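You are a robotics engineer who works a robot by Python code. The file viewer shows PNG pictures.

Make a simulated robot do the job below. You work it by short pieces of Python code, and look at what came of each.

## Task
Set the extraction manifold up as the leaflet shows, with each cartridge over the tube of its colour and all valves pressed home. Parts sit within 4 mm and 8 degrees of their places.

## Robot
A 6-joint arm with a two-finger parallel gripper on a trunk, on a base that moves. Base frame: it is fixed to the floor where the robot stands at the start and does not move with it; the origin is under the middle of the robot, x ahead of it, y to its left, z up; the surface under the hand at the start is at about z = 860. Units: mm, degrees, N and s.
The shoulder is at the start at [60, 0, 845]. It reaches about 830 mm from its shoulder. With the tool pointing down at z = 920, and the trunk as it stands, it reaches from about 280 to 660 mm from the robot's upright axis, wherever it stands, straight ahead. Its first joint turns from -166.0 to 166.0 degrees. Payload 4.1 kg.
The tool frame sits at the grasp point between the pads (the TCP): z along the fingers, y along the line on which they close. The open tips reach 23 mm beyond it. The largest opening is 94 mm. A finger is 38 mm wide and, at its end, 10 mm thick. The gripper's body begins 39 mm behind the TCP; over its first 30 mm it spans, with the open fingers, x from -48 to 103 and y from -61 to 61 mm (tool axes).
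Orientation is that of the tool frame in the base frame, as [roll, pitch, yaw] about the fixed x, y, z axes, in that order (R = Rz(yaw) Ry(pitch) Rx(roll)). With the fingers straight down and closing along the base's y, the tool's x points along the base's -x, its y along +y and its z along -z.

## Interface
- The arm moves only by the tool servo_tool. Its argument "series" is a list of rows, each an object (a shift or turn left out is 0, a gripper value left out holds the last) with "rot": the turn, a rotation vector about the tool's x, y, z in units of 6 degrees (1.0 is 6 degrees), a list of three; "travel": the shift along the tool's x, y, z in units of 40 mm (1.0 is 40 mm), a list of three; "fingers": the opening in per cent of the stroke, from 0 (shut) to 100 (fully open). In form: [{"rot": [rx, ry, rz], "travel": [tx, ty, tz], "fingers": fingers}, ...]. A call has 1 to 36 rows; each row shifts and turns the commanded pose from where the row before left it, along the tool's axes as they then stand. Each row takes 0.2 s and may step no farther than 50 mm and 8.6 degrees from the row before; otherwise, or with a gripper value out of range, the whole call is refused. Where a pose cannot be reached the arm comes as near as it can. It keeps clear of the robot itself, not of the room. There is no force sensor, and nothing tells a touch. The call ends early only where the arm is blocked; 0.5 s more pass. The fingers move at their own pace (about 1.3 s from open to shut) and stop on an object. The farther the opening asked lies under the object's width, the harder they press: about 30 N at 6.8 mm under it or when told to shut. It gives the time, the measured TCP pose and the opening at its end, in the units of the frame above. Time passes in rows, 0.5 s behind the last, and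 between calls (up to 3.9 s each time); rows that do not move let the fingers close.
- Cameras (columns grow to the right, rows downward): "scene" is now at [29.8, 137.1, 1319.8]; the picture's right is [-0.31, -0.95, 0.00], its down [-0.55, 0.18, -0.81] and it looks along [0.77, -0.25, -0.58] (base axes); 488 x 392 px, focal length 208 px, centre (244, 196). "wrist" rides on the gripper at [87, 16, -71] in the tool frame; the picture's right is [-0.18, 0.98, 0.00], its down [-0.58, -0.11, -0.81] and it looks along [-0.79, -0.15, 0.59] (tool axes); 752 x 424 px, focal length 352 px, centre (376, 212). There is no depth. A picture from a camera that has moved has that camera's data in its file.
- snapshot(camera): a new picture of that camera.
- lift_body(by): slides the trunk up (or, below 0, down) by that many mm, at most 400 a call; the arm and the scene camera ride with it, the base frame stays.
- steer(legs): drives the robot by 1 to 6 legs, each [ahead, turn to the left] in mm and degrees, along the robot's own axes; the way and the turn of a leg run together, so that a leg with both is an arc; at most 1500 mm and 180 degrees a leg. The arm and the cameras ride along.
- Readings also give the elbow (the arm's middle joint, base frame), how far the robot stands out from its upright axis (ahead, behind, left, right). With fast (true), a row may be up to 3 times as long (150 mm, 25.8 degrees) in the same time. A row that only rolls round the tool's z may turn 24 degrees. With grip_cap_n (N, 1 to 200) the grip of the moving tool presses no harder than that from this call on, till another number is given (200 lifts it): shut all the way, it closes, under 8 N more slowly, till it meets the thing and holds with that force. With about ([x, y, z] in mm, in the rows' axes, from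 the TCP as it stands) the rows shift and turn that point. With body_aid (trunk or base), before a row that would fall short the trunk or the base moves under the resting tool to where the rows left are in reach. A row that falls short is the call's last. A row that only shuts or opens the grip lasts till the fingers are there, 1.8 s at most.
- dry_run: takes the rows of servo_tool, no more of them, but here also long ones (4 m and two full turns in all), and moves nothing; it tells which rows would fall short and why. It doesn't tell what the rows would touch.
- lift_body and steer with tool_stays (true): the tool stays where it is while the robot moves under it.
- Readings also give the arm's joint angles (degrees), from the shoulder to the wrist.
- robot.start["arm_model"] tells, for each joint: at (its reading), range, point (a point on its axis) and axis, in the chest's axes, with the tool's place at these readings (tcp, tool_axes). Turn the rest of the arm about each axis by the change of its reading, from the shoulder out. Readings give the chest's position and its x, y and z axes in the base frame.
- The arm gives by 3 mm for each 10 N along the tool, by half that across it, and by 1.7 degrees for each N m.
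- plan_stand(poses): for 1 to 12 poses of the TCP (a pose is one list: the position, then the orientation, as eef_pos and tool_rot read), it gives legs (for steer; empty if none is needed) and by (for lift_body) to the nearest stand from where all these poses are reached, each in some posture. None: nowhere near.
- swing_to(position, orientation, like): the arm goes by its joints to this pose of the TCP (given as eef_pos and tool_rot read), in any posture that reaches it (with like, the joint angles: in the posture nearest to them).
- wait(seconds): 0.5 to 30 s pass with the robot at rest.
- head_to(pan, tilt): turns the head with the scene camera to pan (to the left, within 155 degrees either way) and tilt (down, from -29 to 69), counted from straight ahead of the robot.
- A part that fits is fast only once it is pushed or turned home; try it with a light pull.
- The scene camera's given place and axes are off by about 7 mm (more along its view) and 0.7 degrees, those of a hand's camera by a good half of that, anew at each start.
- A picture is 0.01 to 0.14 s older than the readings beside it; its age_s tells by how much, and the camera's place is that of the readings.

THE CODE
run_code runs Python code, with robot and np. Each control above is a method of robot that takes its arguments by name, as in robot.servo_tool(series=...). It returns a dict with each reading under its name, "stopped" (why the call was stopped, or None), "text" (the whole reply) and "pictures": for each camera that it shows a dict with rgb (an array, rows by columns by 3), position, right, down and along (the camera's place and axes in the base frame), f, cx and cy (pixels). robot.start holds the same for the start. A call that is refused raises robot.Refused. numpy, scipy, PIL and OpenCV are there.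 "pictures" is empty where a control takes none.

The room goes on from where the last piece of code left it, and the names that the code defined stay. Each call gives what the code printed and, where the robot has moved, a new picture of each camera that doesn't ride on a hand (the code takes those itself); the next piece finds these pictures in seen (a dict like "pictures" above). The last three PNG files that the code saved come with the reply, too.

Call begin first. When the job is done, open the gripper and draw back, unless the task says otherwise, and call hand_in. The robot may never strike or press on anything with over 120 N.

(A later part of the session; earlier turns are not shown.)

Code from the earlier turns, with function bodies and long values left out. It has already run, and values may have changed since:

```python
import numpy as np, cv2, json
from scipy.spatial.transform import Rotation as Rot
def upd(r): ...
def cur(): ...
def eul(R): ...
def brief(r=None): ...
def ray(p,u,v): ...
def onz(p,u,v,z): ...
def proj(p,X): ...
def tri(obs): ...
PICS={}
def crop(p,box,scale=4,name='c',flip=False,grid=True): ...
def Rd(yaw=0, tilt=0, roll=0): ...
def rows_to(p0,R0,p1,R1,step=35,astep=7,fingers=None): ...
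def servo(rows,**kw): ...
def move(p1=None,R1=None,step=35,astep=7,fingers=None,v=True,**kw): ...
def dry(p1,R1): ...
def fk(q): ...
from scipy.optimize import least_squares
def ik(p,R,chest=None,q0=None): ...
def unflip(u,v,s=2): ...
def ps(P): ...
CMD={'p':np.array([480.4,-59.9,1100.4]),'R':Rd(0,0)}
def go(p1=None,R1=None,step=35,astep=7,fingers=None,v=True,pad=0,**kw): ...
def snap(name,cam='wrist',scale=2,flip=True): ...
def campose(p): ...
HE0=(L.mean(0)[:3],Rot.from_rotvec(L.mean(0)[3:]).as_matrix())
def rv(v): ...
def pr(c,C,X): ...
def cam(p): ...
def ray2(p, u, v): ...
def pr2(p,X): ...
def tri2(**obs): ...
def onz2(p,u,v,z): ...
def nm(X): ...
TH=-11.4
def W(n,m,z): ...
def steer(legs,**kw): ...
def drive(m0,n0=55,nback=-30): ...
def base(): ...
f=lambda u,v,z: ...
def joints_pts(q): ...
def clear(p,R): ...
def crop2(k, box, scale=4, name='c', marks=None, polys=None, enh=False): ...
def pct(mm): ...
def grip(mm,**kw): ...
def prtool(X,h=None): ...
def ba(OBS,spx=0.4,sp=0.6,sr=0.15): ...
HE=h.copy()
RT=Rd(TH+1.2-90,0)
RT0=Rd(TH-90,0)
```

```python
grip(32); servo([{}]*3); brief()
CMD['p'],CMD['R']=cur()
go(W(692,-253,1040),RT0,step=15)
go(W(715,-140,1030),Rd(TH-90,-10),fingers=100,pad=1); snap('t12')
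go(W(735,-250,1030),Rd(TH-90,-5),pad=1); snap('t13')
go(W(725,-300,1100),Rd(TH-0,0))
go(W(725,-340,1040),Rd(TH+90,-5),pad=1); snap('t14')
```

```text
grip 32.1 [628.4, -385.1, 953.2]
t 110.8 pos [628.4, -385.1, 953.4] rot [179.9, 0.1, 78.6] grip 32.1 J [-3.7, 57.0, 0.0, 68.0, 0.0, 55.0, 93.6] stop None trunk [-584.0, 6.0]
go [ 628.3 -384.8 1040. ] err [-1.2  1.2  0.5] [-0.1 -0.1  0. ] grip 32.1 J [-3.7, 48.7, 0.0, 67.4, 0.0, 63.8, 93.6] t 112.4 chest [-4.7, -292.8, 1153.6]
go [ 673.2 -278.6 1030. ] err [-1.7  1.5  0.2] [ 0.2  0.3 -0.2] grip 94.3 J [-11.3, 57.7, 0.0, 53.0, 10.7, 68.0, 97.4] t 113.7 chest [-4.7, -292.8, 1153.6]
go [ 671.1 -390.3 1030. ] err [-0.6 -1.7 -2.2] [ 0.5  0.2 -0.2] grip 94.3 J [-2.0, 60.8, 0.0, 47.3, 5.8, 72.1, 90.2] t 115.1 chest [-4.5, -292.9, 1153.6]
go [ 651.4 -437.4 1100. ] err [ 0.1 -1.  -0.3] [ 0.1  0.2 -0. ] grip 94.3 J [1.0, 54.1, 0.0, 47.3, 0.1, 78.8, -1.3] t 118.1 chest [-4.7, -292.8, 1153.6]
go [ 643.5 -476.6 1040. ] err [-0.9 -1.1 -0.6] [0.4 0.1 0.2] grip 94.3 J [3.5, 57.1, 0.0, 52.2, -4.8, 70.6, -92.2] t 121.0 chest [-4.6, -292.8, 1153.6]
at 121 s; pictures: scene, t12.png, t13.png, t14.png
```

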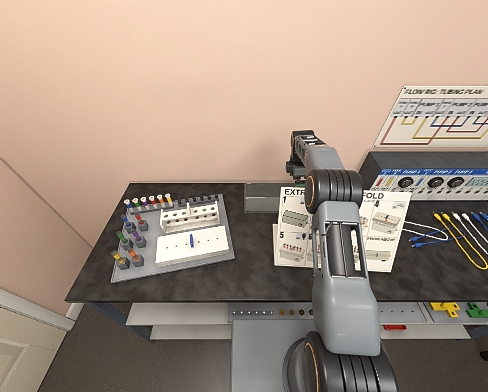

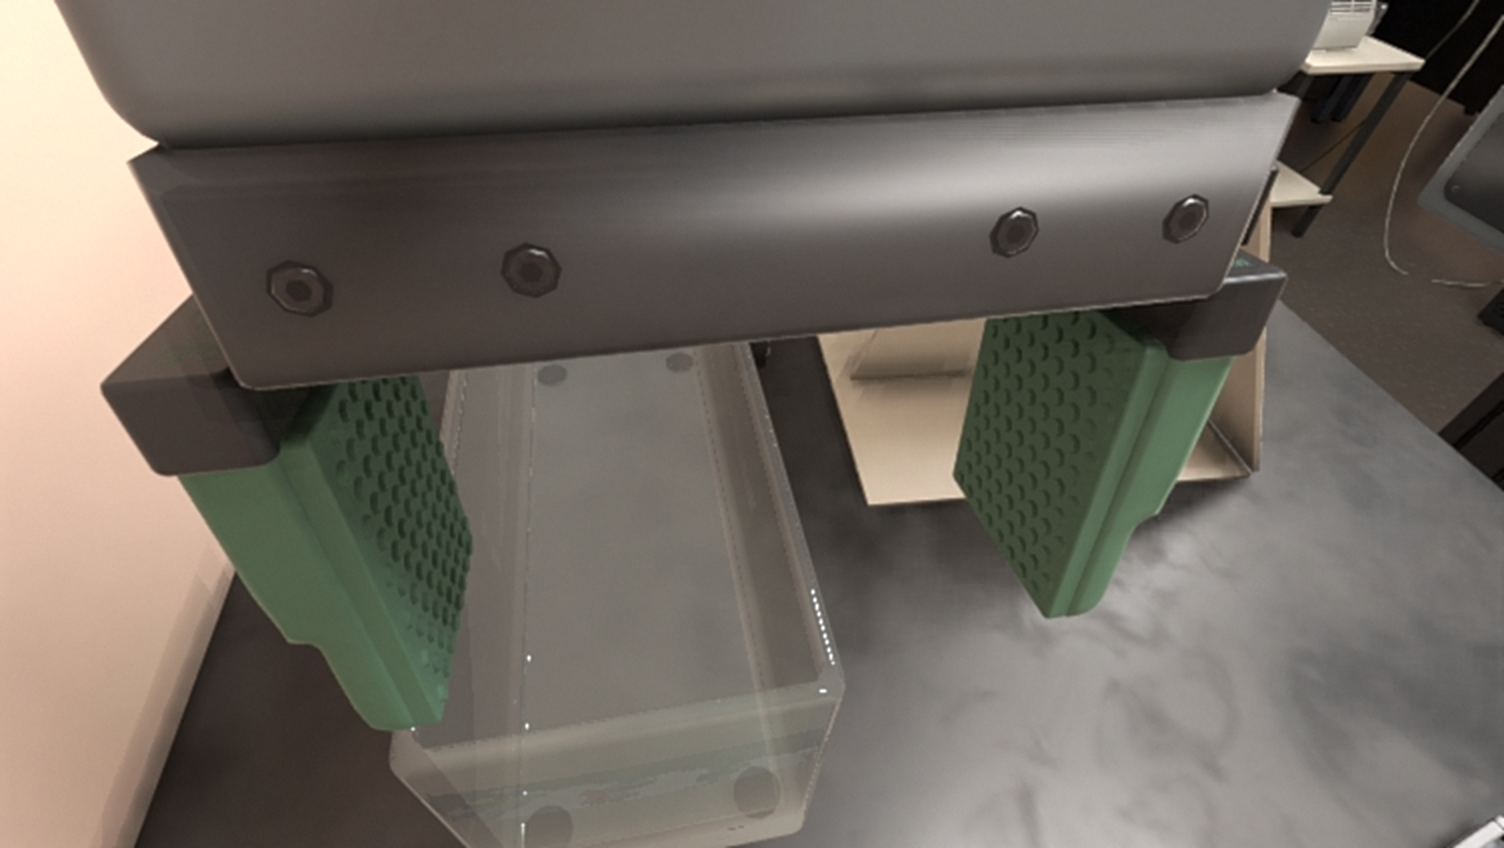

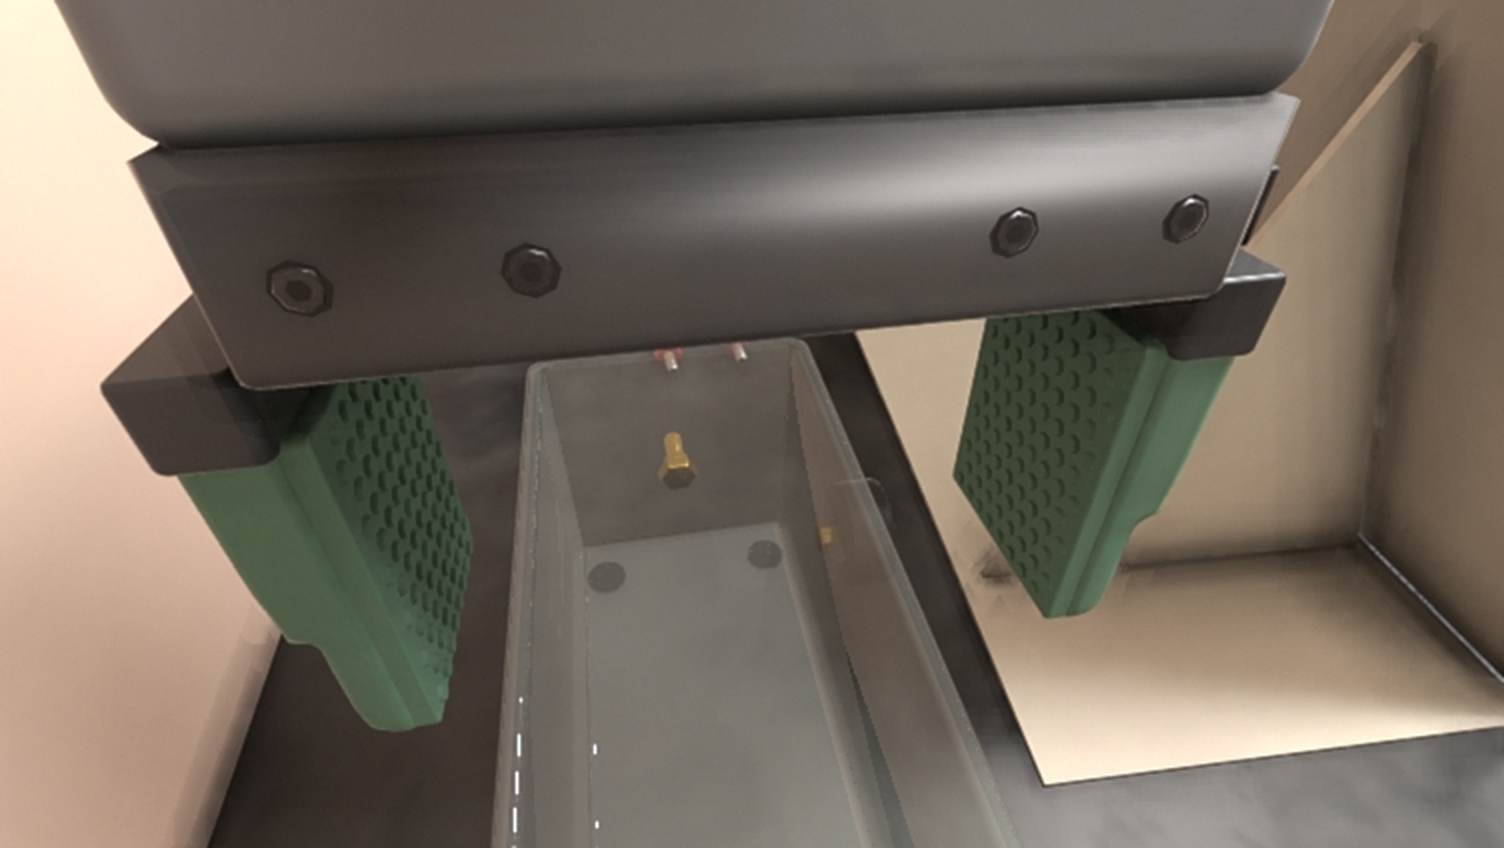

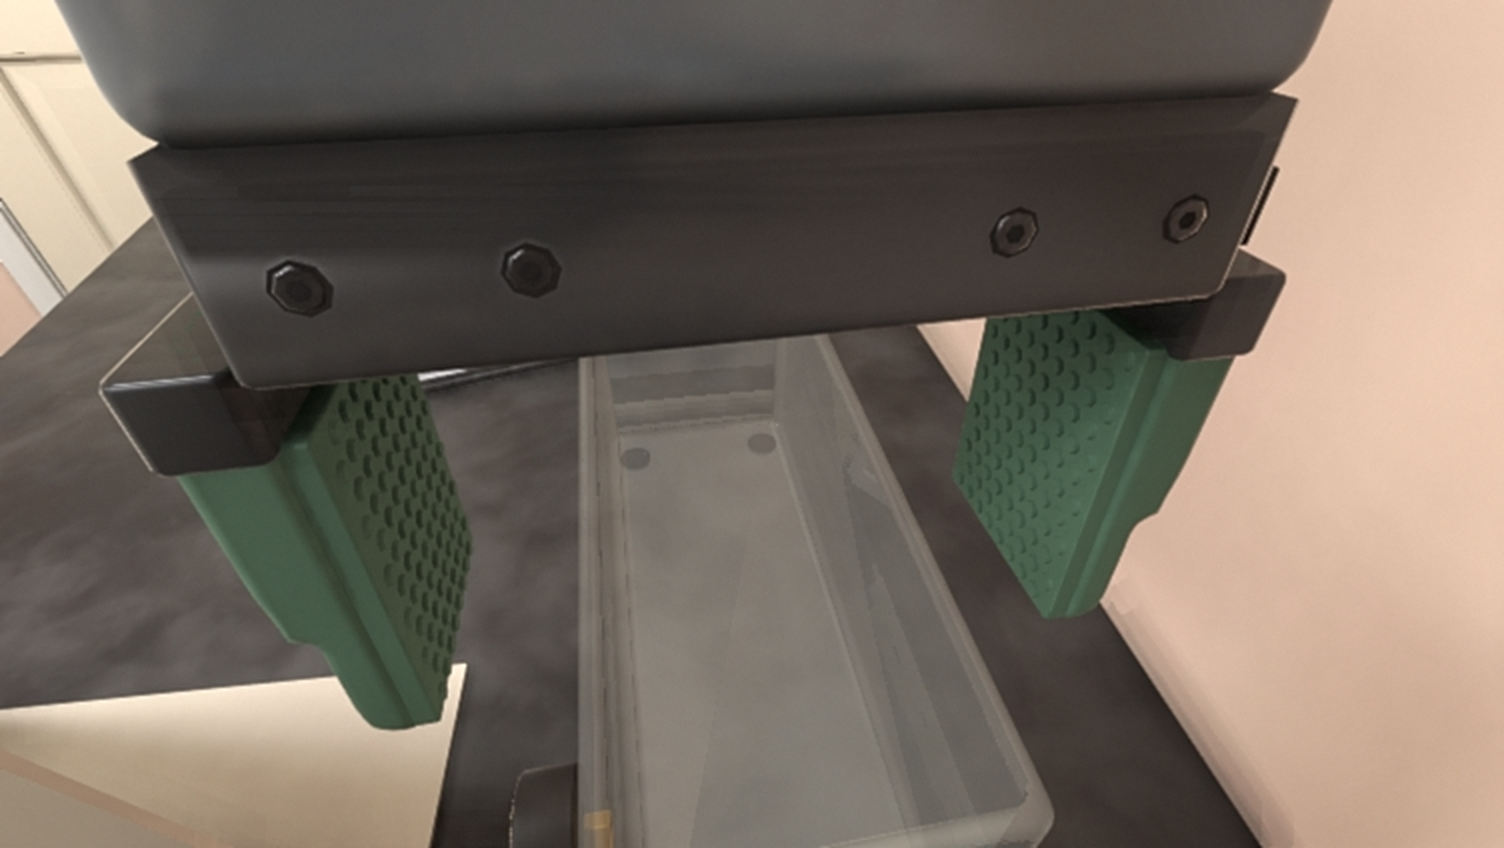

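```python
from scipy import ndimage as ndi
def gmask(p):
    if 'gm' in p: return p['gm']
    m=np.zeros((848,1504),np.uint8)
    cv2.fillPoly(m,[np.array([(50,0),(125,150),(185,290),(95,385),(150,480),(245,396),(1225,303),(1290,280),(1305,95),(1340,0)],np.int32)],1)
    g=p['grip']
    for s in (1,-1):
        for (z0,z1,t) in ((-39,8,15.5),(8,24,11.5)):
            X=np.array([[x,s*y,z] for x in(-20,20) for y in (g/2-0.7,g/2+t) for z in (z0,z1)])
            cv2.fillConvexPoly(m,cv2.convexHull(prtool(X).astype(np.int32)),1)
    p['gm']=cv2.dilate(m,np.ones((7,7),np.uint8)); return p['gm']
def gray2(p,ch=None):
    key='g2'+str(ch)
    if key not in p:
        a=p['rgb'][::-1,::-1].astype(np.float32); a=a.mean(2) if ch is None else a@np.array(ch,np.float32)
        p[key]=a
    return p[key]
def samp(a,uv): return ndi.map_coordinates(a,[uv[...,1]/2-.5,uv[...,0]/2-.5],order=3,mode='nearest')
def edgepts(p,curve,rng=6,pol=0,thr=3,ch=None,excl=None):
    # curve: Nx2 in 2x px; returns index, found points, normals
    a=gray2(p,ch); t=np.gradient(curve,axis=0); t/=np.linalg.norm(t,axis=1,keepdims=True)+1e-9; nrm=np.stack([t[:,1],-t[:,0]],1)
    s=np.arange(-rng-2,rng+2.01,0.5); P=curve[:,None]+s[None,:,None]*nrm[:,None]
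    V=np.mean([samp(a,P+k*t[:,None]) for k in (-1.5,0,1.5)],0); G=ndi.gaussian_filter1d(V,1.5,axis=1,order=1)*4
    G=np.abs(G) if pol==0 else G*pol
    G[:,:4]=0;G[:,-4:]=0
    j=G.argmax(1); i=np.arange(len(j)); g0,g1,g2=G[i,np.maximum(j-1,0)],G[i,j],G[i,np.minimum(j+1,len(s)-1)]
    off=s[j]+0.25*(g0-g2)/(g0-2*g1+g2-1e-9); Q=curve+off[:,None]*nrm
    ok=(g1>thr)&(j>4)&(j<len(s)-5)&(Q[:,0]>4)&(Q[:,0]<1499)&(Q[:,1]>4)&(Q[:,1]<843)
    gm=gmask(p); Qi=np.clip(Q.astype(int),0,[1503,847]); ok&=gm[Qi[:,1],Qi[:,0]]==0
    if excl is not None: ok&=excl[Qi[:,1],Qi[:,0]]==0
    return i[ok],Q[ok],nrm[ok]
def seg(a,b,n=30): return np.array(a,float)+np.linspace(0,1,n)[:,None]*(np.array(b,float)-a)
def circ(c,r,n=24,a0=0,a1=360):
    t=np.radians(np.linspace(a0,a1,n,endpoint=(a1-a0<360))); return np.array(c,float)+r*np.stack([np.cos(t),np.sin(t),0*t],1)
def objT(P):  # P has n,m,yaw (bench axes); z absolute
    return W(P['n'],P['m'],0), rv([0,0,TH+P['yaw']])
def camD(k,D):
    c,C=cam(k); return c+D[:3], rv(D[3:])@C
def pr2c(cc,X):
    uv=pr(cc[0],cc[1],X); return np.stack([(751.5-uv[...,0])*2,(423.5-uv[...,1])*2],-1)
def fitmodel(model,P,free,use,pts=None,prior={},rngs=(8,4,3),sp=0.45,sr=0.1,T=objT,v=True,excl={}):
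    # use: {img:[(edge,pol),...]}, pts: {img:{pointname:uv}}
    ims=list(dict.fromkeys(list(use)+list(pts or {}))); P=dict(P); P0=dict(P); D=np.zeros((len(ims),6))
    for rng in rngs:
        M=model(P); t,R=T(P); ob=[]
        for a,k in enumerate(ims):
            for e in use.get(k,[]):
                e=(e,) if isinstance(e,str) else e; pol=e[1] if len(e)>1 else 0; ch=e[2] if len(e)>2 else None
                i,Q,N=edgepts(PICS[k],pr2c(camD(k,D[a]),t+M[e[0]]@R.T),rng,pol,ch=ch,excl=excl.get(k))
                if len(i)>2: ob.append((a,e[0],i,Q,N))
        def f(x,det=False):
            PP=dict(P); PP.update(zip(free,x)); DD=x[len(free):].reshape(-1,6); M=model(PP); t,R=T(PP)
            cs=[camD(k,DD[a]) for a,k in enumerate(ims)]
            out=[(DD[:,:3]/sp).ravel(),(DD[:,3:]/sr).ravel(),np.array([(PP[n]-P0[n])/s for n,s in prior.items()])]; dd=[]
            for a,e,i,Q,N in ob:
                r=((pr2c(cs[a],t+M[e][i]@R.T)-Q)*N).sum(1); dd.append((ims[a],e,len(i),np.median(r).round(1).item(),r.std().round(1).item())); out.append(r/(0.5*np.sqrt(max(1,len(i)/3))))
            for a,k in enumerate(ims):
                for n,uv in (pts or {}).get(k,{}).items():
                    r=pr2c(cs[a],t+R@M[n])-uv; dd.append((k,n,r.round(1).tolist())); out.append(r/0.8)
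            return dd if det else np.concatenate(out)
        s=least_squares(f,np.r_[[P[n] for n in free],D.ravel()],loss='soft_l1',f_scale=1.0)
        dd=f(s.x,True); P.update(zip(free,s.x.tolist())); D=s.x[len(free):].reshape(-1,6)
    sd=np.sqrt(np.diag(np.linalg.pinv(s.jac.T@s.jac)))
    if v:
        print(' '.join('%s=%.2f(%.2f)'%(n,P[n],sd[i]) for i,n in enumerate(free)))
        if v>1: print(dd); print(dict(zip(ims,D.round(2).tolist())))
    return P,{k:camD(k,D[a]) for a,k in enumerate(ims)}
def overlay(k,model,P,edges,box,scale=4,name='c',cc=None,T=objT,enh=False):
    M=model(P);t,R=T(P);cc=cc or cam(k)
    pl=[pr2c(cc,t+M[e]@R.T) for e in edges if M[e].ndim==2]; mk=[pr2c(cc,t+R@M[e]) for e in edges if M[e].ndim==1]
    return crop2(k,box,scale,name,marks=mk,polys=pl,enh=enh)
def tankmodel(P):
    a,b,z,t=P['a'],P['b'],P['zr'],P['t']; M={}
    for nme,s in (('B',1),('F',-1)):
        M['o'+nme]=seg([s*a,-b+8,z-1],[s*a,b-8,z-1],60); M['i'+nme]=seg([s*(a-t),-b+12,z-1],[s*(a-t),b-12,z-1],60)
        M['f'+nme]=seg([s*(a-t),-b+12,P['zf']],[s*(a-t),b-12,P['zf']],60)
    for nme,s in (('L',1),('R',-1)):
        M['o'+nme]=seg([-a+8,s*b,z-1],[a-8,s*b,z-1]); M['i'+nme]=seg([-a+12,s*(b-t),z-1],[a-12,s*(b-t),z-1])
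        M['f'+nme]=seg([-a+12,s*(b-t),P['zf']],[a-12,s*(b-t),P['zf']])
    for n1,s1 in (('B',1),('F',-1)):
        for n2,s2 in (('L',1),('R',-1)): M['p'+n1+n2]=np.array([s1*P['fa'],s2*P['fb'],P['zp']])
    return M
TK=dict(n=738,m=-253,yaw=0,a=50,b=126,zr=963,t=6,zf=868,fa=34,fb=110,zp=861.5)
pts={'t12':dict(pBR=(552,374.5),pFR=(679,362),pFL=(757,792),pBL=(548,832)),'t13':dict(pBR=(606,577),pFR=(764.5,554)),'t14':dict(pFL=(635,458.5),pBL=(761.5,443.5))}
TK,cs=fitmodel(tankmodel,TK,['n','m','yaw','fa','fb','zp'],{},pts,rngs=(1,),v=2)
E=['oB','oF','oL','oR','iB','iF','iL','iR','fB','fF','fL','fR','pBR','pFR','pBL','pFL']
overlay('t12',tankmodel,TK,E,(370,330,880,848),4,'c1',cs['t12'],enh=True);overlay('t13',tankmodel,TK,E,(470,320,1040,848),4,'c2',cs['t13'],enh=True);
```

```text
n=736.07(0.47) m=-251.72(0.70) yaw=-0.03(0.12) fa=33.97(0.18) fb=110.24(0.50) zp=860.58(1.09)
[('t12', 'pBR', [-0.3, -0.1]), ('t12', 'pFR', [0.3, -0.2]), ('t12', 'pFL', [-0.0, -0.5]), ('t12', 'pBL', [-0.0, 0.5]), ('t13', 'pBR', [0.7, 0.0]), ('t13', 'pFR', [-0.3, 0.2]), ('t14', 'pFL', [-0.0, 0.3]), ('t14', 'pBL', [0.2, -0.2])]
{'t12': [0.1, -0.08, 0.2, -0.07, -0.01, 0.04], 't13': [-0.17, 0.15, -0.17, 0.07, 0.03, -0.03], 't14': [0.07, -0.06, -0.02, -0.02, -0.02, -0.02]}
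at 121 s; pictures: c1.png, c2.png
```

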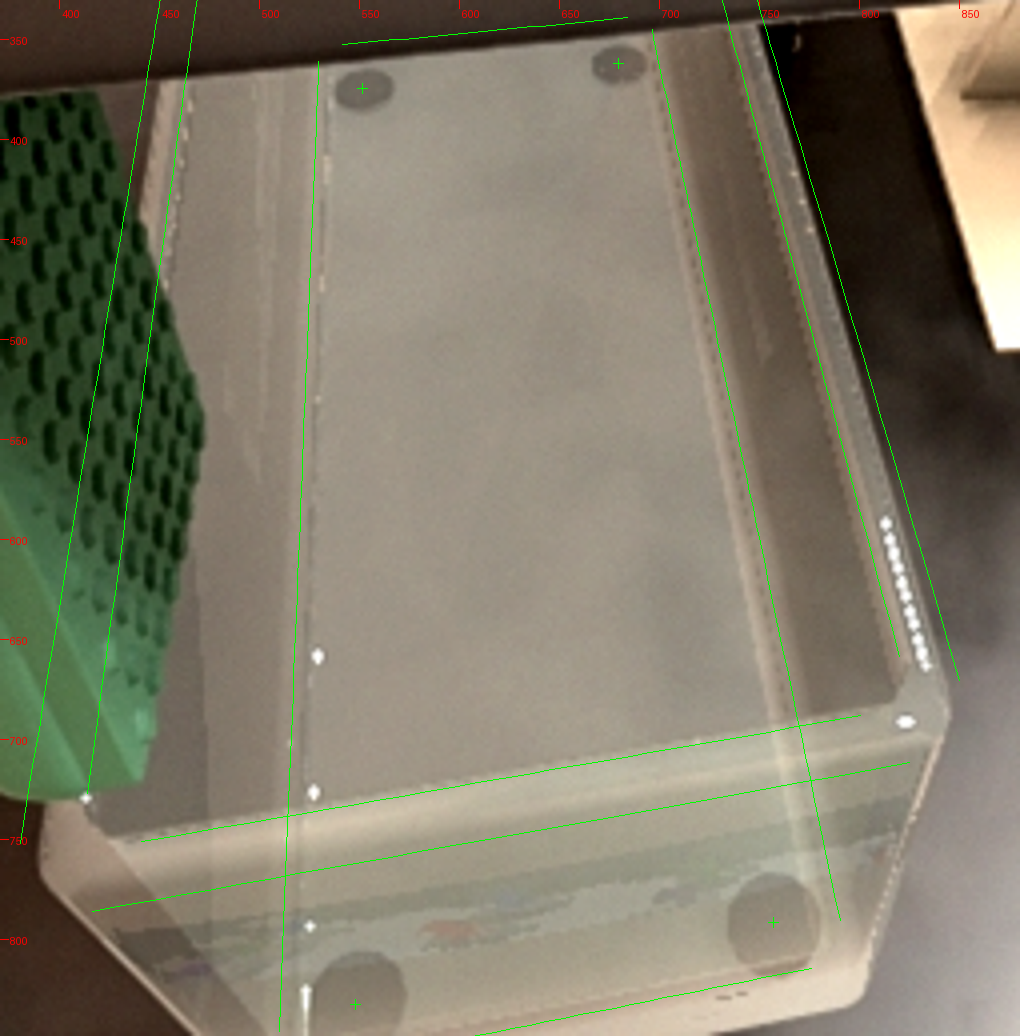

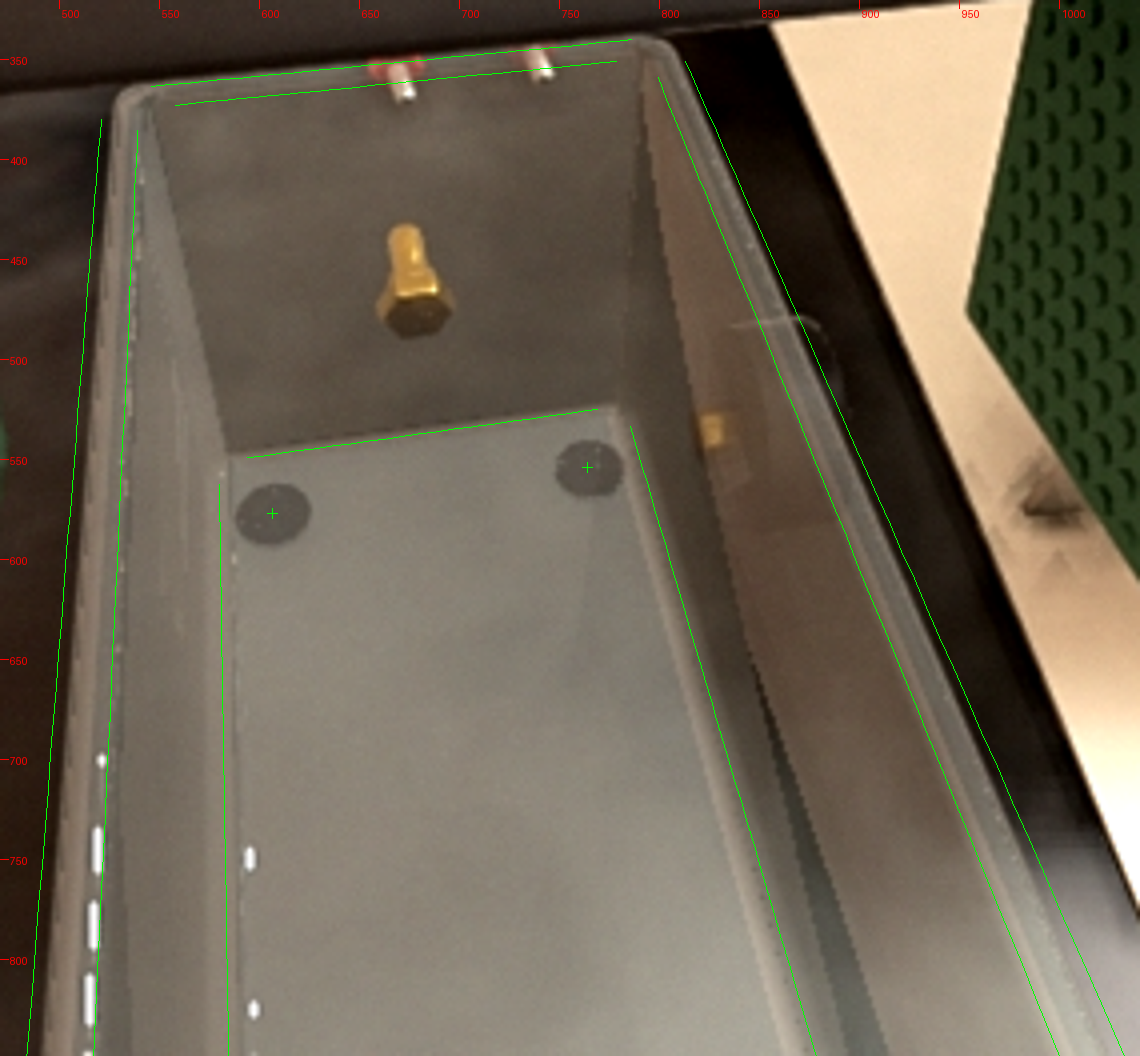

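```python
TK['a']=48.3;TK['b']=124.5
use={'t12':['oB','oF','iL'],'t13':['oB','oF','oR'],'t14':['oB','oF','iR']}
TK,cs=fitmodel(tankmodel,TK,['n','m','yaw','fa','fb','zp','a','b','zr'],use,pts,rngs=(5,4,3),v=2)
go(W(725,-300,1100),Rd(TH,0))
go(W(690,-110,1130),Rd(TH,0))
go(W(520,-60,1150),Rd(TH,0))
```

```text
n=735.84(0.47) m=-250.88(0.35) yaw=-0.18(0.07) fa=33.89(0.17) fb=109.80(0.32) zp=861.18(0.97) a=47.57(0.53) b=125.83(0.64) zr=965.87(1.76)
[('t12', 'oF', 28, -0.1, 0.1), ('t12', 'iL', 28, -0.1, 0.6), ('t13', 'oB', 36, 0.0, 0.3), ('t13', 'oF', 39, -0.1, 0.4), ('t14', 'oB', 42, -0.1, 0.2), ('t14', 'oF', 40, 0.2, 0.4), ('t14', 'iR', 9, -0.0, 0.4), ('t12', 'pBR', [0.4, -0.3]), ('t12', 'pFR', [1.1, -0.3]), ('t12', 'pFL', [0.2, -0.3]), ('t12', 'pBL', [-0.1, 0.3]), ('t13', 'pBR', [0.6, -0.2]), ('t13', 'pFR', [-0.0, 0.4]), ('t14', 'pFL', [0.4, 0.1]), ('t14', 'pBL', [0.2, 0.1])]
{'t12': [0.45, -0.13, -0.05, -0.04, 0.03, -0.0], 't13': [-0.58, 0.21, -0.4, 0.17, 0.06, -0.01], 't14': [0.04, -0.06, 0.56, 0.02, -0.07, 0.03]}
go [ 651.4 -437.4 1100. ] err [-0.2 -0.9 -0.7] [ 0.4  0.2 -0.1] grip 94.3 J [1.0, 54.1, 0.0, 47.4, 0.2, 78.8, -1.0] t 124.1 chest [-4.4, -292.7, 1153.6]
go [ 654.6 -244.2 1130. ] err [-2.   1.4  0.4] [ 0.2  0.1 -0.1] grip 94.3 J [-17.4, 50.1, 0.0, 49.2, 0.2, 80.8, 17.3] t 125.8 chest [-4.6, -293.0, 1153.6]
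go [ 497.9 -161.6 1150. ] err [-2.  -0.7 -0.5] [ 0.3 -0.1 -0.1] grip 94.3 J [-29.5, 20.2, 0.0, 94.3, 0.3, 65.4, 29.3] t 127.4 chest [-4.5, -292.8, 1153.6]
at 127 s; pictures: scene
```

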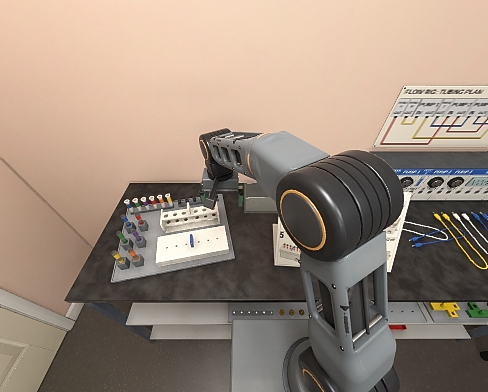

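```python
def home(z=1200,R=None):
    n,m,hd=base(); R=Rd(hd,0) if R is None else R
    return go(W(n+380,m,z),R,v=False)
home()
drive(-170,n0=58)
for pos in [(639,101,965),(736,-251,965),(736,-251,1075)]: print(clear(W(*pos),Rd(TH,0)))
go([560,-26,1060],Rd(0.7,0),pad=1); snap('r1')
go([610,-60,1030],Rd(35,0),pad=1); snap('r2')
go([615,10,1030],Rd(-40,0),pad=1); snap('r3')
```

```text
steer [[-83.5, 0.0], [0.0, 90.2], [117.6, 0.0], [0.0, -90.0]] -> [ -32.4 -170.7  -10.9] t 139.0 stop None
steer [[90.4, 0.0]] -> [  55.8 -169.3  -10.8] t 140.2 stop None
{'q': [-26.6, 57.8, 64.1, 0.0, 58.2, 27.2], 'ikerr': np.float64(0.0), 'fore': np.float64(309.0), 'hand': np.float64(350.0)}
{'q': [8.2, 67.2, 46.0, -0.0, 66.9, -7.6], 'ikerr': np.float64(0.0), 'fore': np.float64(76.0), 'hand': np.float64(150.0)}
{'q': [8.2, 59.8, 40.9, -0.0, 79.3, -7.6], 'ikerr': np.float64(0.0), 'fore': np.float64(154.0), 'hand': np.float64(150.0)}
go [ 560.  -26. 1060.] err [-0.1 -1.4 -0.2] [-0.   0.2 -0.2] grip 94.3 J [-29.5, 34.1, 0.0, 89.1, 0.1, 57.0, 18.2] t 142.7 chest [22.3, -178.0, 1153.9]
go [ 610.  -60. 1030.] err [ 0.6 -1.1  0.2] [-0.2  0.2  0.2] grip 94.3 J [-24.4, 43.3, 0.0, 78.8, -0.1, 58.1, -21.5] t 144.4 chest [22.6, -178.0, 1153.9]
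go [ 615.   10. 1030.] err [ 0.5 -1.4 -0.3] [ 0.1  0.2 -0. ] grip 94.3 J [-31.1, 48.0, 0.0, 70.3, 0.2, 61.7, 60.2] t 147.0 chest [22.3, -178.1, 1153.9]
at 147 s; pictures: scene, r1.png, r2.png, r3.png
```

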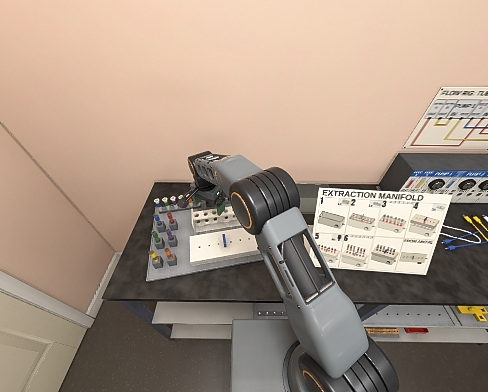

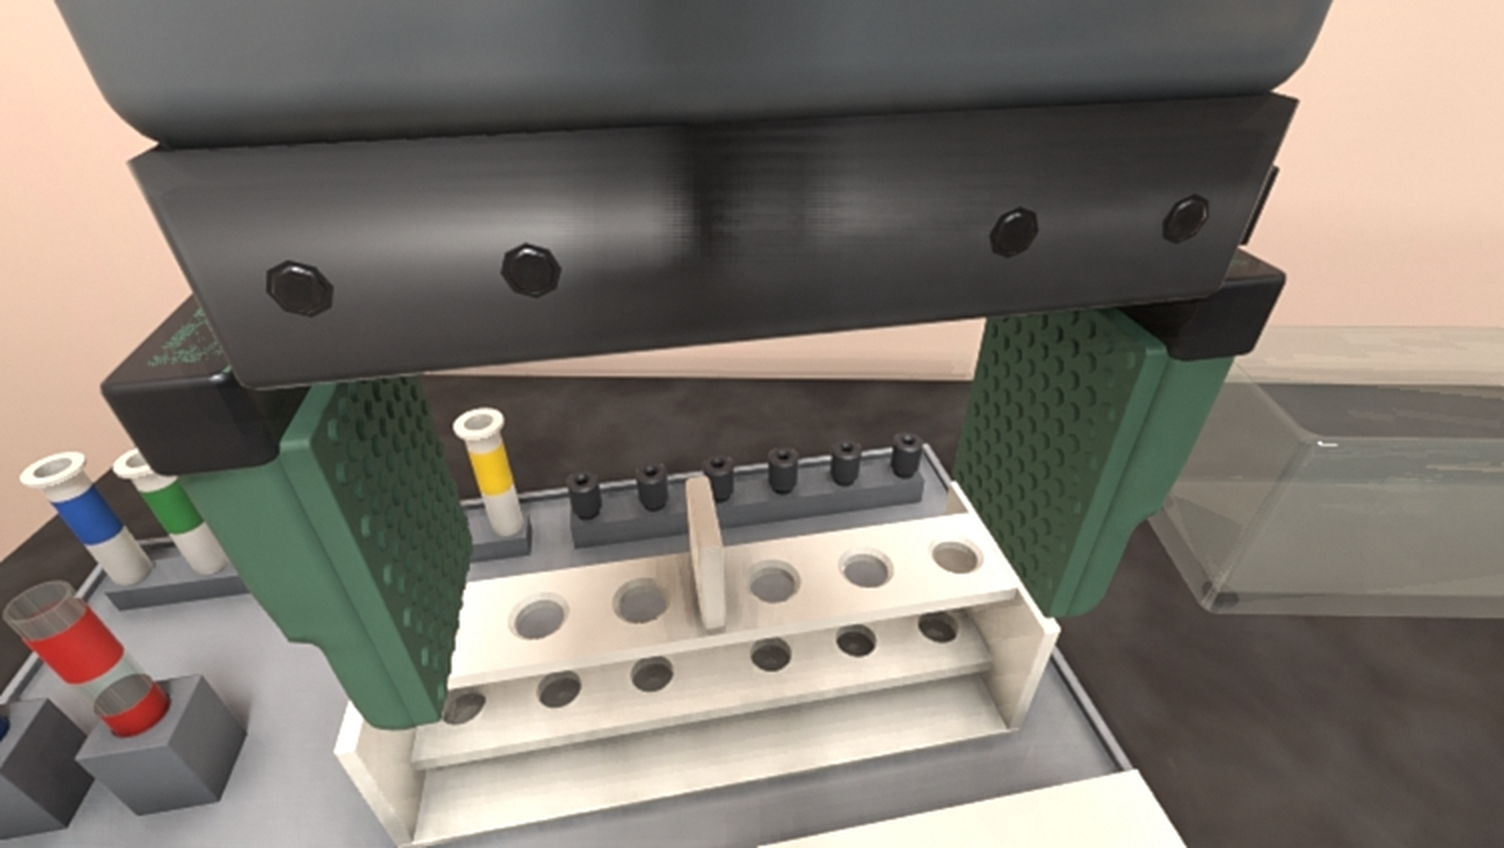

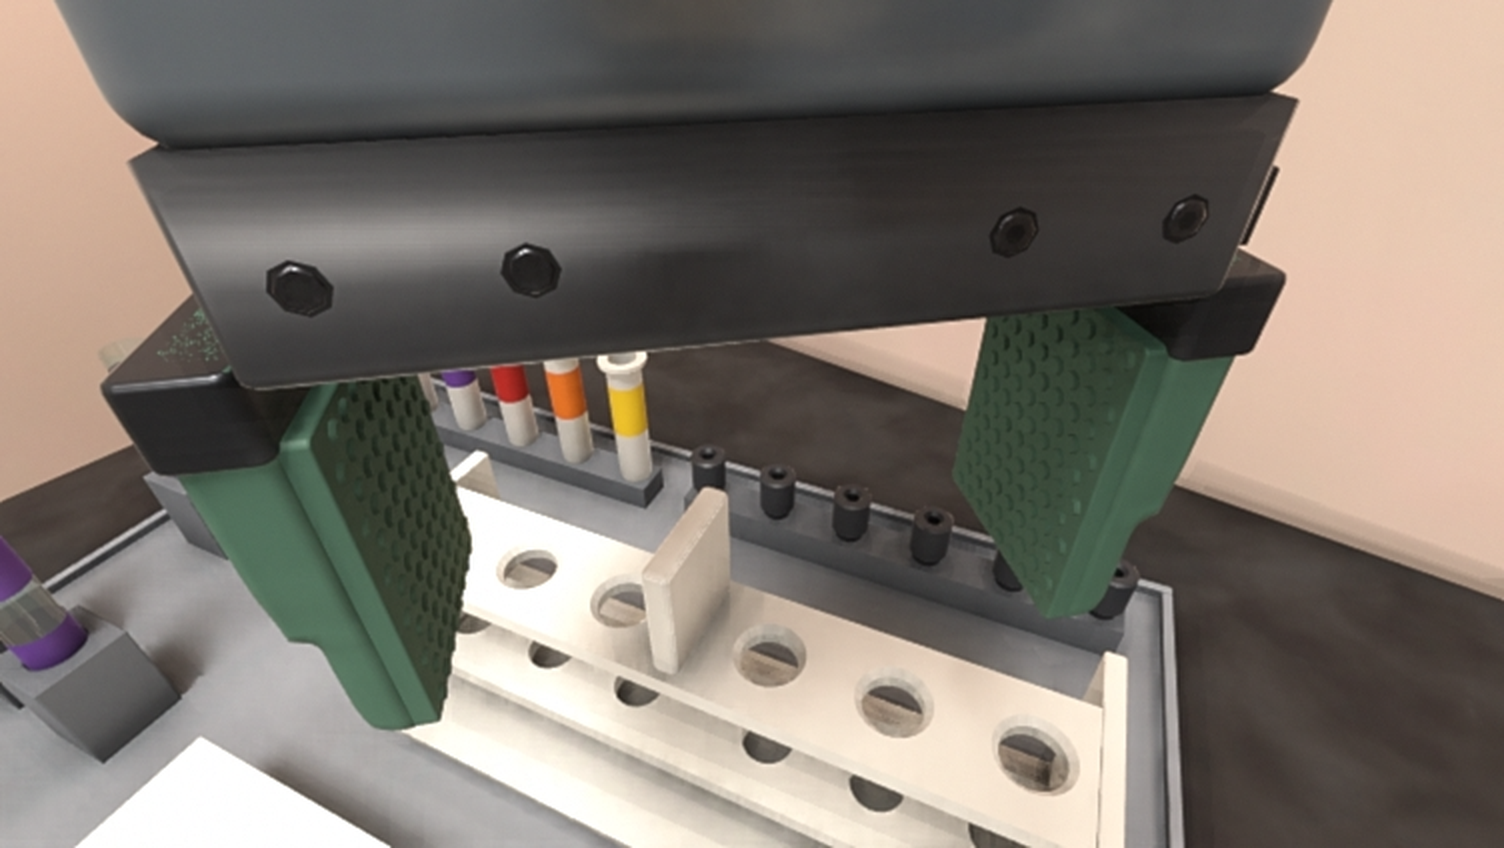

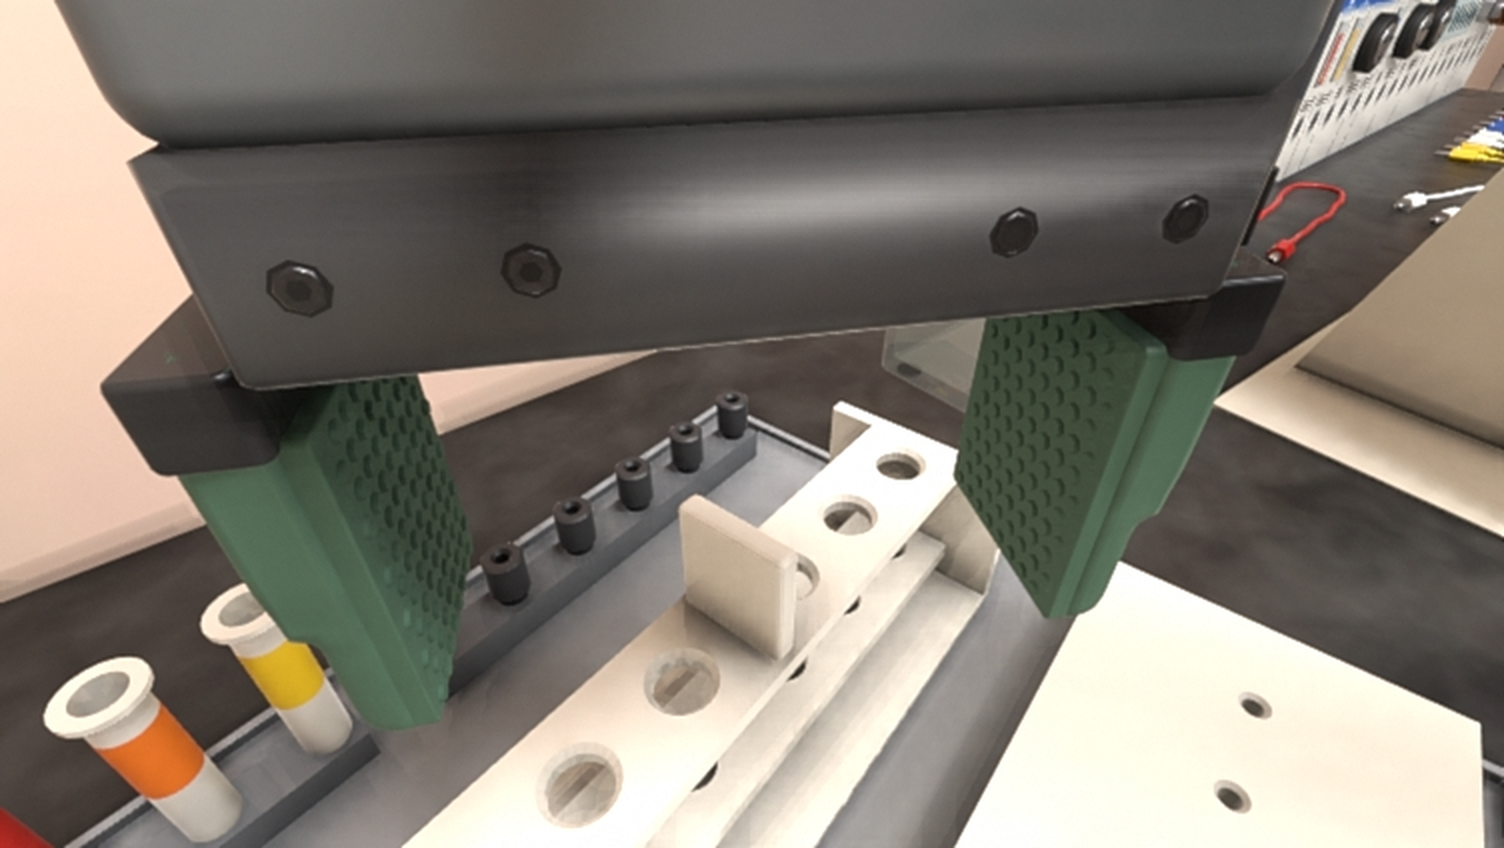

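```python
HY=[96,60,24,-24,-60,-96]
def rackmodel(P):
    M={}; z0=P['z0']; a,b,t=P['a'],P['b'],P['t']; ze=z0+P['he']; zu=z0+P['hu']; zh=z0+P['hh']; zm=z0+P['hm']
    for i,y in enumerate(HY):
        M['U%d'%(i+1)]=np.array([0,y,zu]); M['cU%d'%(i+1)]=circ([0,y,zu],P['ru']); M['M%d'%(i+1)]=np.array([0,y,zm]); M['cM%d'%(i+1)]=circ([0,y,zm],P['rm'])
    for n1,s1 in (('B',1),('F',-1)):
        for n2,s2 in (('L',1),('R',-1)):
            M['to'+n1+n2]=np.array([s1*a,s2*b,ze]);M['ti'+n1+n2]=np.array([s1*a,s2*(b-t),ze]);M['bo'+n1+n2]=np.array([s1*a,s2*b,z0])
            M['v'+n1+n2]=seg([s1*a,s2*b,z0+4],[s1*a,s2*b,ze-4])
        M['ht'+n1]=np.array([s1*(P['ha']-1),0,zh-.5]); M['hb'+n1]=np.array([s1*P['ha'],0,zu])
        M['u'+n1]=seg([s1*P['au'],-b+10,zu],[s1*P['au'],b-10,zu],60); M['b'+n1]=seg([s1*a,-b+5,z0],[s1*a,b-5,z0],60)
    for n2,s2 in (('L',1),('R',-1)): M['e'+n2]=seg([-a+2,s2*b,ze],[a-2,s2*b,ze])
    return M
RK=dict(n=639,m=101,yaw=12,z0=864,a=38,b=116,t=5,he=68,hu=66,hh=96,hm=25,ru=11,rm=9,ha=22,au=24)
pts={'r1':dict(U2=(538,615),U3=(640,600),U4=(773,581),U5=(866,568),U6=(955,555),toFL=(335,751),tiFL=(352,752),toFR=(1060,628),tiFR=(1046,630),tiBR=(950,483),boFR=(1019,729),boFL=(399,845),htF=(712,548),htB=(698,478),hbF=(714,627),M2=(559,689),M3=(652,674),M4=(771,655),M5=(855,640)),
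'r2':dict(U2=(527,568),U4=(769,655),U5=(894,703),U6=(1035,755),tiBR=(1104,652),toBR=(1127,657),toBL=(477,452),tiBL=(488,456),htF=(655,575),htB=(714,492),hbF=(665,670)),
'r3':dict(U2=(579,784),U3=(681,681),U5=(850,513),U6=(901,465),toBR=(841,402),tiBR=(833,406),boFR=(984,595),htF=(788,553),htB=(690,503),hbF=(785,655))}
RK,cs=fitmodel(rackmodel,RK,['n','m','yaw','z0','a','b','t','he','hu','hh','hm','ha'],{},pts,rngs=(1,),v=1)
use={'r1':['cU2','cU3','cU4','cU5','cU6','cM2','cM3','cM4','cM5','uB'],'r2':['cU2','cU4','cU5','cU6','uB'],'r3':['cU2','cU3','cU5','cU6','uB']}
RK,cs=fitmodel(rackmodel,RK,['n','m','yaw','z0','a','b','t','he','hu','hh','hm','ha','ru','rm','au'],use,pts,rngs=(8,4,3),v=2)
E=list(rackmodel(RK))
overlay('r2',rackmodel,RK,E,(400,430,1200,848),4,'c1',cs['r2']);
```

```text
n=639.66(0.40) m=101.59(0.47) yaw=11.81(0.09) z0=868.54(0.82) a=39.40(0.18) b=116.06(0.26) t=5.26(0.28) he=63.20(0.62) hu=62.96(0.64) hh=103.20(0.68) hm=18.49(0.69) ha=17.22(0.14)
n=639.97(0.37) m=101.36(0.49) yaw=11.82(0.08) z0=867.96(0.75) a=39.35(0.15) b=116.40(0.17) t=5.34(0.32) he=63.27(0.58) hu=63.43(0.58) hh=103.21(0.63) hm=19.13(0.59) ha=17.31(0.13) ru=10.37(0.03) rm=8.22(0.07) au=20.11(0.08)
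[('r1', 'cU2', 23, -0.2, 0.6), ('r1', 'cU3', 22, -0.1, 0.2), ('r1', 'cU4', 20, -0.1, 0.6), ('r1', 'cU5', 22, -0.2, 0.5), ('r1', 'cU6', 18, -0.5, 0.6), ('r1', 'cM2', 24, -0.0, 0.6), ('r1', 'cM3', 24, -0.0, 0.5), ('r1', 'cM4', 24, -0.0, 0.5), ('r1', 'cM5', 24, -0.1, 0.5), ('r1', 'uB', 51, -0.1, 0.3), ('r2', 'cU2', 15, -0.4, 0.4), ('r2', 'cU4', 23, 0.3, 0.2), ('r2', 'cU5', 19, 0.5, 0.4), ('r2', 'cU6', 22, 0.4, 1.0), ('r2', 'uB', 50, 0.0, 0.2), ('r3', 'cU2', 24, 0.1, 0.3), ('r3', 'cU3', 22, 0.6, 0.2), ('r3', 'cU5', 20, -0.4, 0.5), ('r3', 'cU6', 16, -0.8, 0.5), ('r3', 'uB', 47, -0.0, 0.4), ('r1', 'U2', [0.2, 0.2]), ('r1', 'U3', [1.4, -0.1]), ('r1', 'U4', [-0.5, -0.6]), ('r1', 'U5', [0.1, -1.5]), ('r1', 'U6', [1.1, -1.9]), ('r1', 'toFL', [-0.4, 0.1]), ('r1', 'tiFL', [1.9, -4.2]), ('r1', 'toFR', [-0.7, 0.5]), ('r1', 'tiFR', [-1.0, 0.9]), ('r1', 'tiBR', [1.0, -0.9]), ('r1', 'boFR', [-0.5, 0.3]), ('r1', 'boFL', [0.0, 2.2]), ('r1', 'htF', [-2.1, -1.5]), ('r1', 'htB', [-1.0, 1.1]), ('r1', 'hbF', [0.7, 1.7]), ('r1', 'M2', [0.1, -0.3]), ('r1', 'M3', [0.2, -0.6]), ('r1', 'M4', [-0.1, -1.1]), ('r1', 'M5', [1.2, -0.1]), ('r2', 'U2', [2.5, -3.6]), ('r2', 'U4', [0.6, -0.8]), ('r2', 'U5', [0.1, -2.3]), ('r2', 'U6', [0.3, -1.5]), ('r2', 'tiBR', [1.9, -0.5]), ('r2', 'toBR', [-0.6, 1.1]), ('r2', 'toBL', [-0.3, -0.7]), ('r2', 'tiBL', [-0.5, -1.3]), ('r2', 'htF', [-0.1, -0.5]), ('r2', 'htB', [0.2, 0.4]), ('r2', 'hbF', [0.3, 3.3]), ('r3', 'U2', [0.4, -0.8]), ('r3', 'U3', [0.9, -0.8]), ('r3', 'U5', [-2.3, 0.6]), ('r3', 'U6', [-2.2, -2.7]), ('r3', 'toBR', [-0.3, 0.3]), ('r3', 'tiBR', [0.8, 1.9]), ('r3', 'boFR', [2.5, -4.0]), ('r3', 'htF', [-2.0, 4.3]), ('r3', 'htB', [0.1, -1.1]), ('r3', 'hbF', [0.1, 0.4])]
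{'r1': [-0.21, 0.78, 0.45, -0.07, -0.04, 0.09], 'r2': [-0.06, -0.88, -0.68, -0.02, 0.04, 0.01], 'r3': [0.3, 0.01, 0.06, -0.18, 0.01, -0.04]}
at 147 s; pictures: c1.png
```

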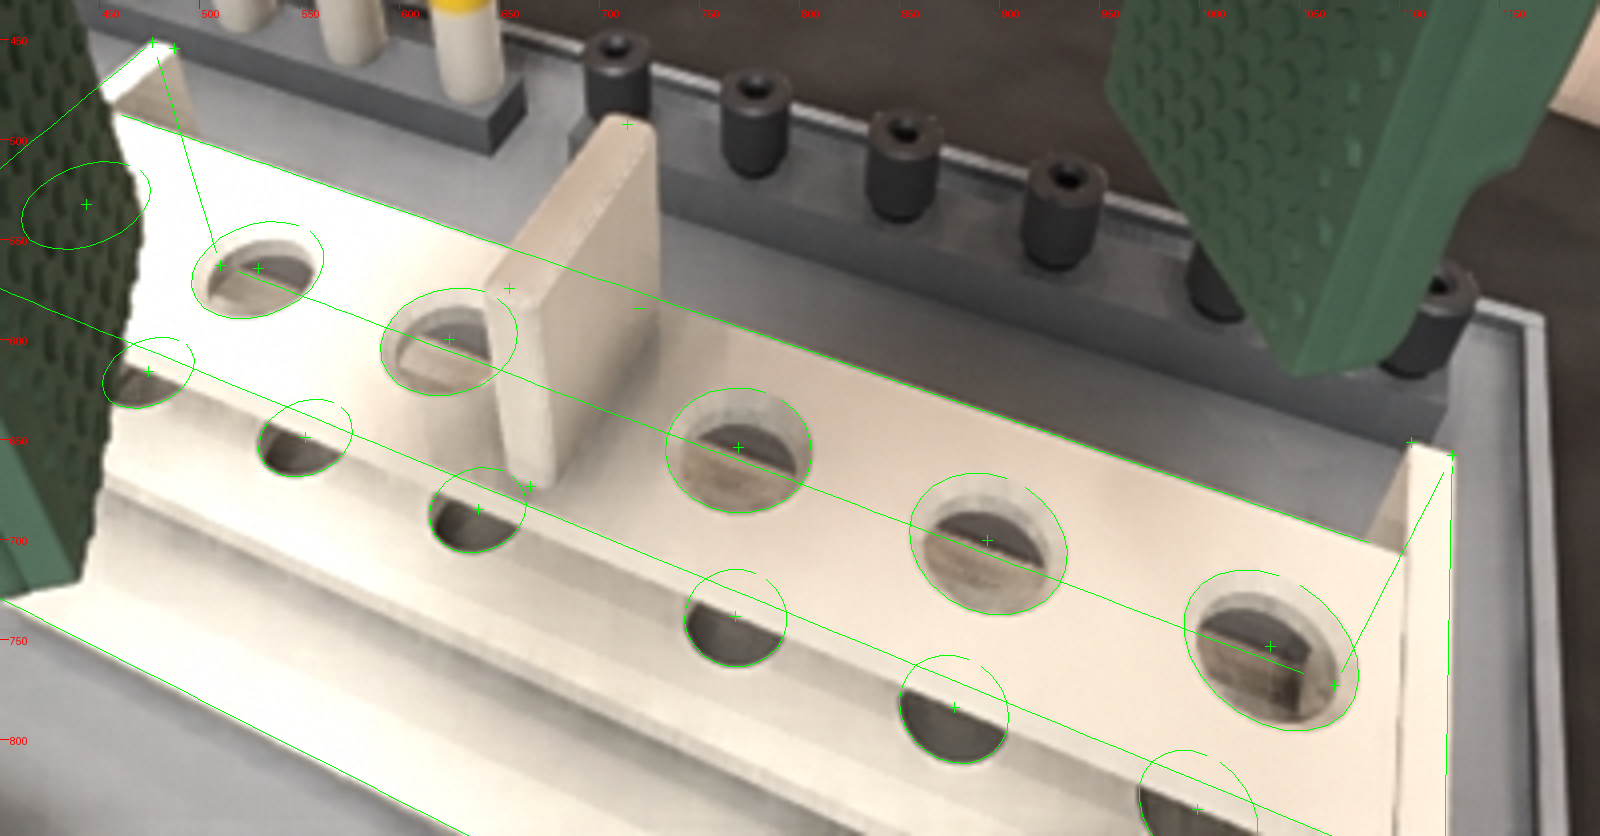

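```python
def tcp_from_cam(cc):
    c,C=cc; R=C@(rv(HE[3:])@HE0[1]).T; return c-R@(HE0[0]+HE[:3]),R
for k in ('r1','r2','r3'):
    t,R=tcp_from_cam(cs[k]); p=PICS[k]
    print(k,'fit-cmd',(t-p['cmd'][0]).round(1),'cam-cmd',(tcp_from_cam(cam(k))[0]-p['cmd'][0]).round(1),'read-cmd',(p['tcp'][0]-p['cmd'][0]).round(1),Rot.from_matrix(R@p['cmd'][1].T).as_rotvec(degrees=True).round(2))
RR=Rd(TH+RK['yaw'],0)
go(W(RK['n'],RK['m'],1030),RR,fingers=pct(26))
go(W(RK['n'],RK['m'],1000),RR,step=15,pad=1); snap('r4')
E=[e for e in rackmodel(RK) if e[0] in 'cuhe']
overlay('r4',rackmodel,RK,E,(200,330,1300,848),3,'r4');
```

```text
r1 fit-cmd [ 0.  -0.1 -0.8] cam-cmd [ 0.2 -0.9 -1.4] read-cmd [-0.1 -1.4 -0.2] [-0.04  0.23 -0.05]
r2 fit-cmd [ 0.4 -0.9 -0.3] cam-cmd [ 0.5 -0.1  0.5] read-cmd [ 0.6 -1.1  0.2] [-0.09  0.21  0.27]
r3 fit-cmd [-0.  -1.2 -0.6] cam-cmd [-0.3 -0.9 -0.8] read-cmd [ 0.5 -1.4 -0.3] [-0.03  0.2   0.05]
go [ 647.4  -27.1 1030. ] err [ 0.6 -1.5  0.8] [0.1 0.5 0.1] grip 25.8 J [-26.5, 52.2, 0.0, 62.9, 0.2, 65.3, 15.1] t 148.6 chest [22.5, -178.0, 1153.9]
go [ 647.4  -27.1 1000. ] err [-0.4 -0.2 -1.1] [-0.   0.2 -0.1] grip 25.8 J [-26.7, 54.7, 0.0, 63.6, 0.1, 62.0, 15.5] t 149.4 chest [22.4, -177.9, 1153.9]
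at 149 s; pictures: scene, r4.png
```

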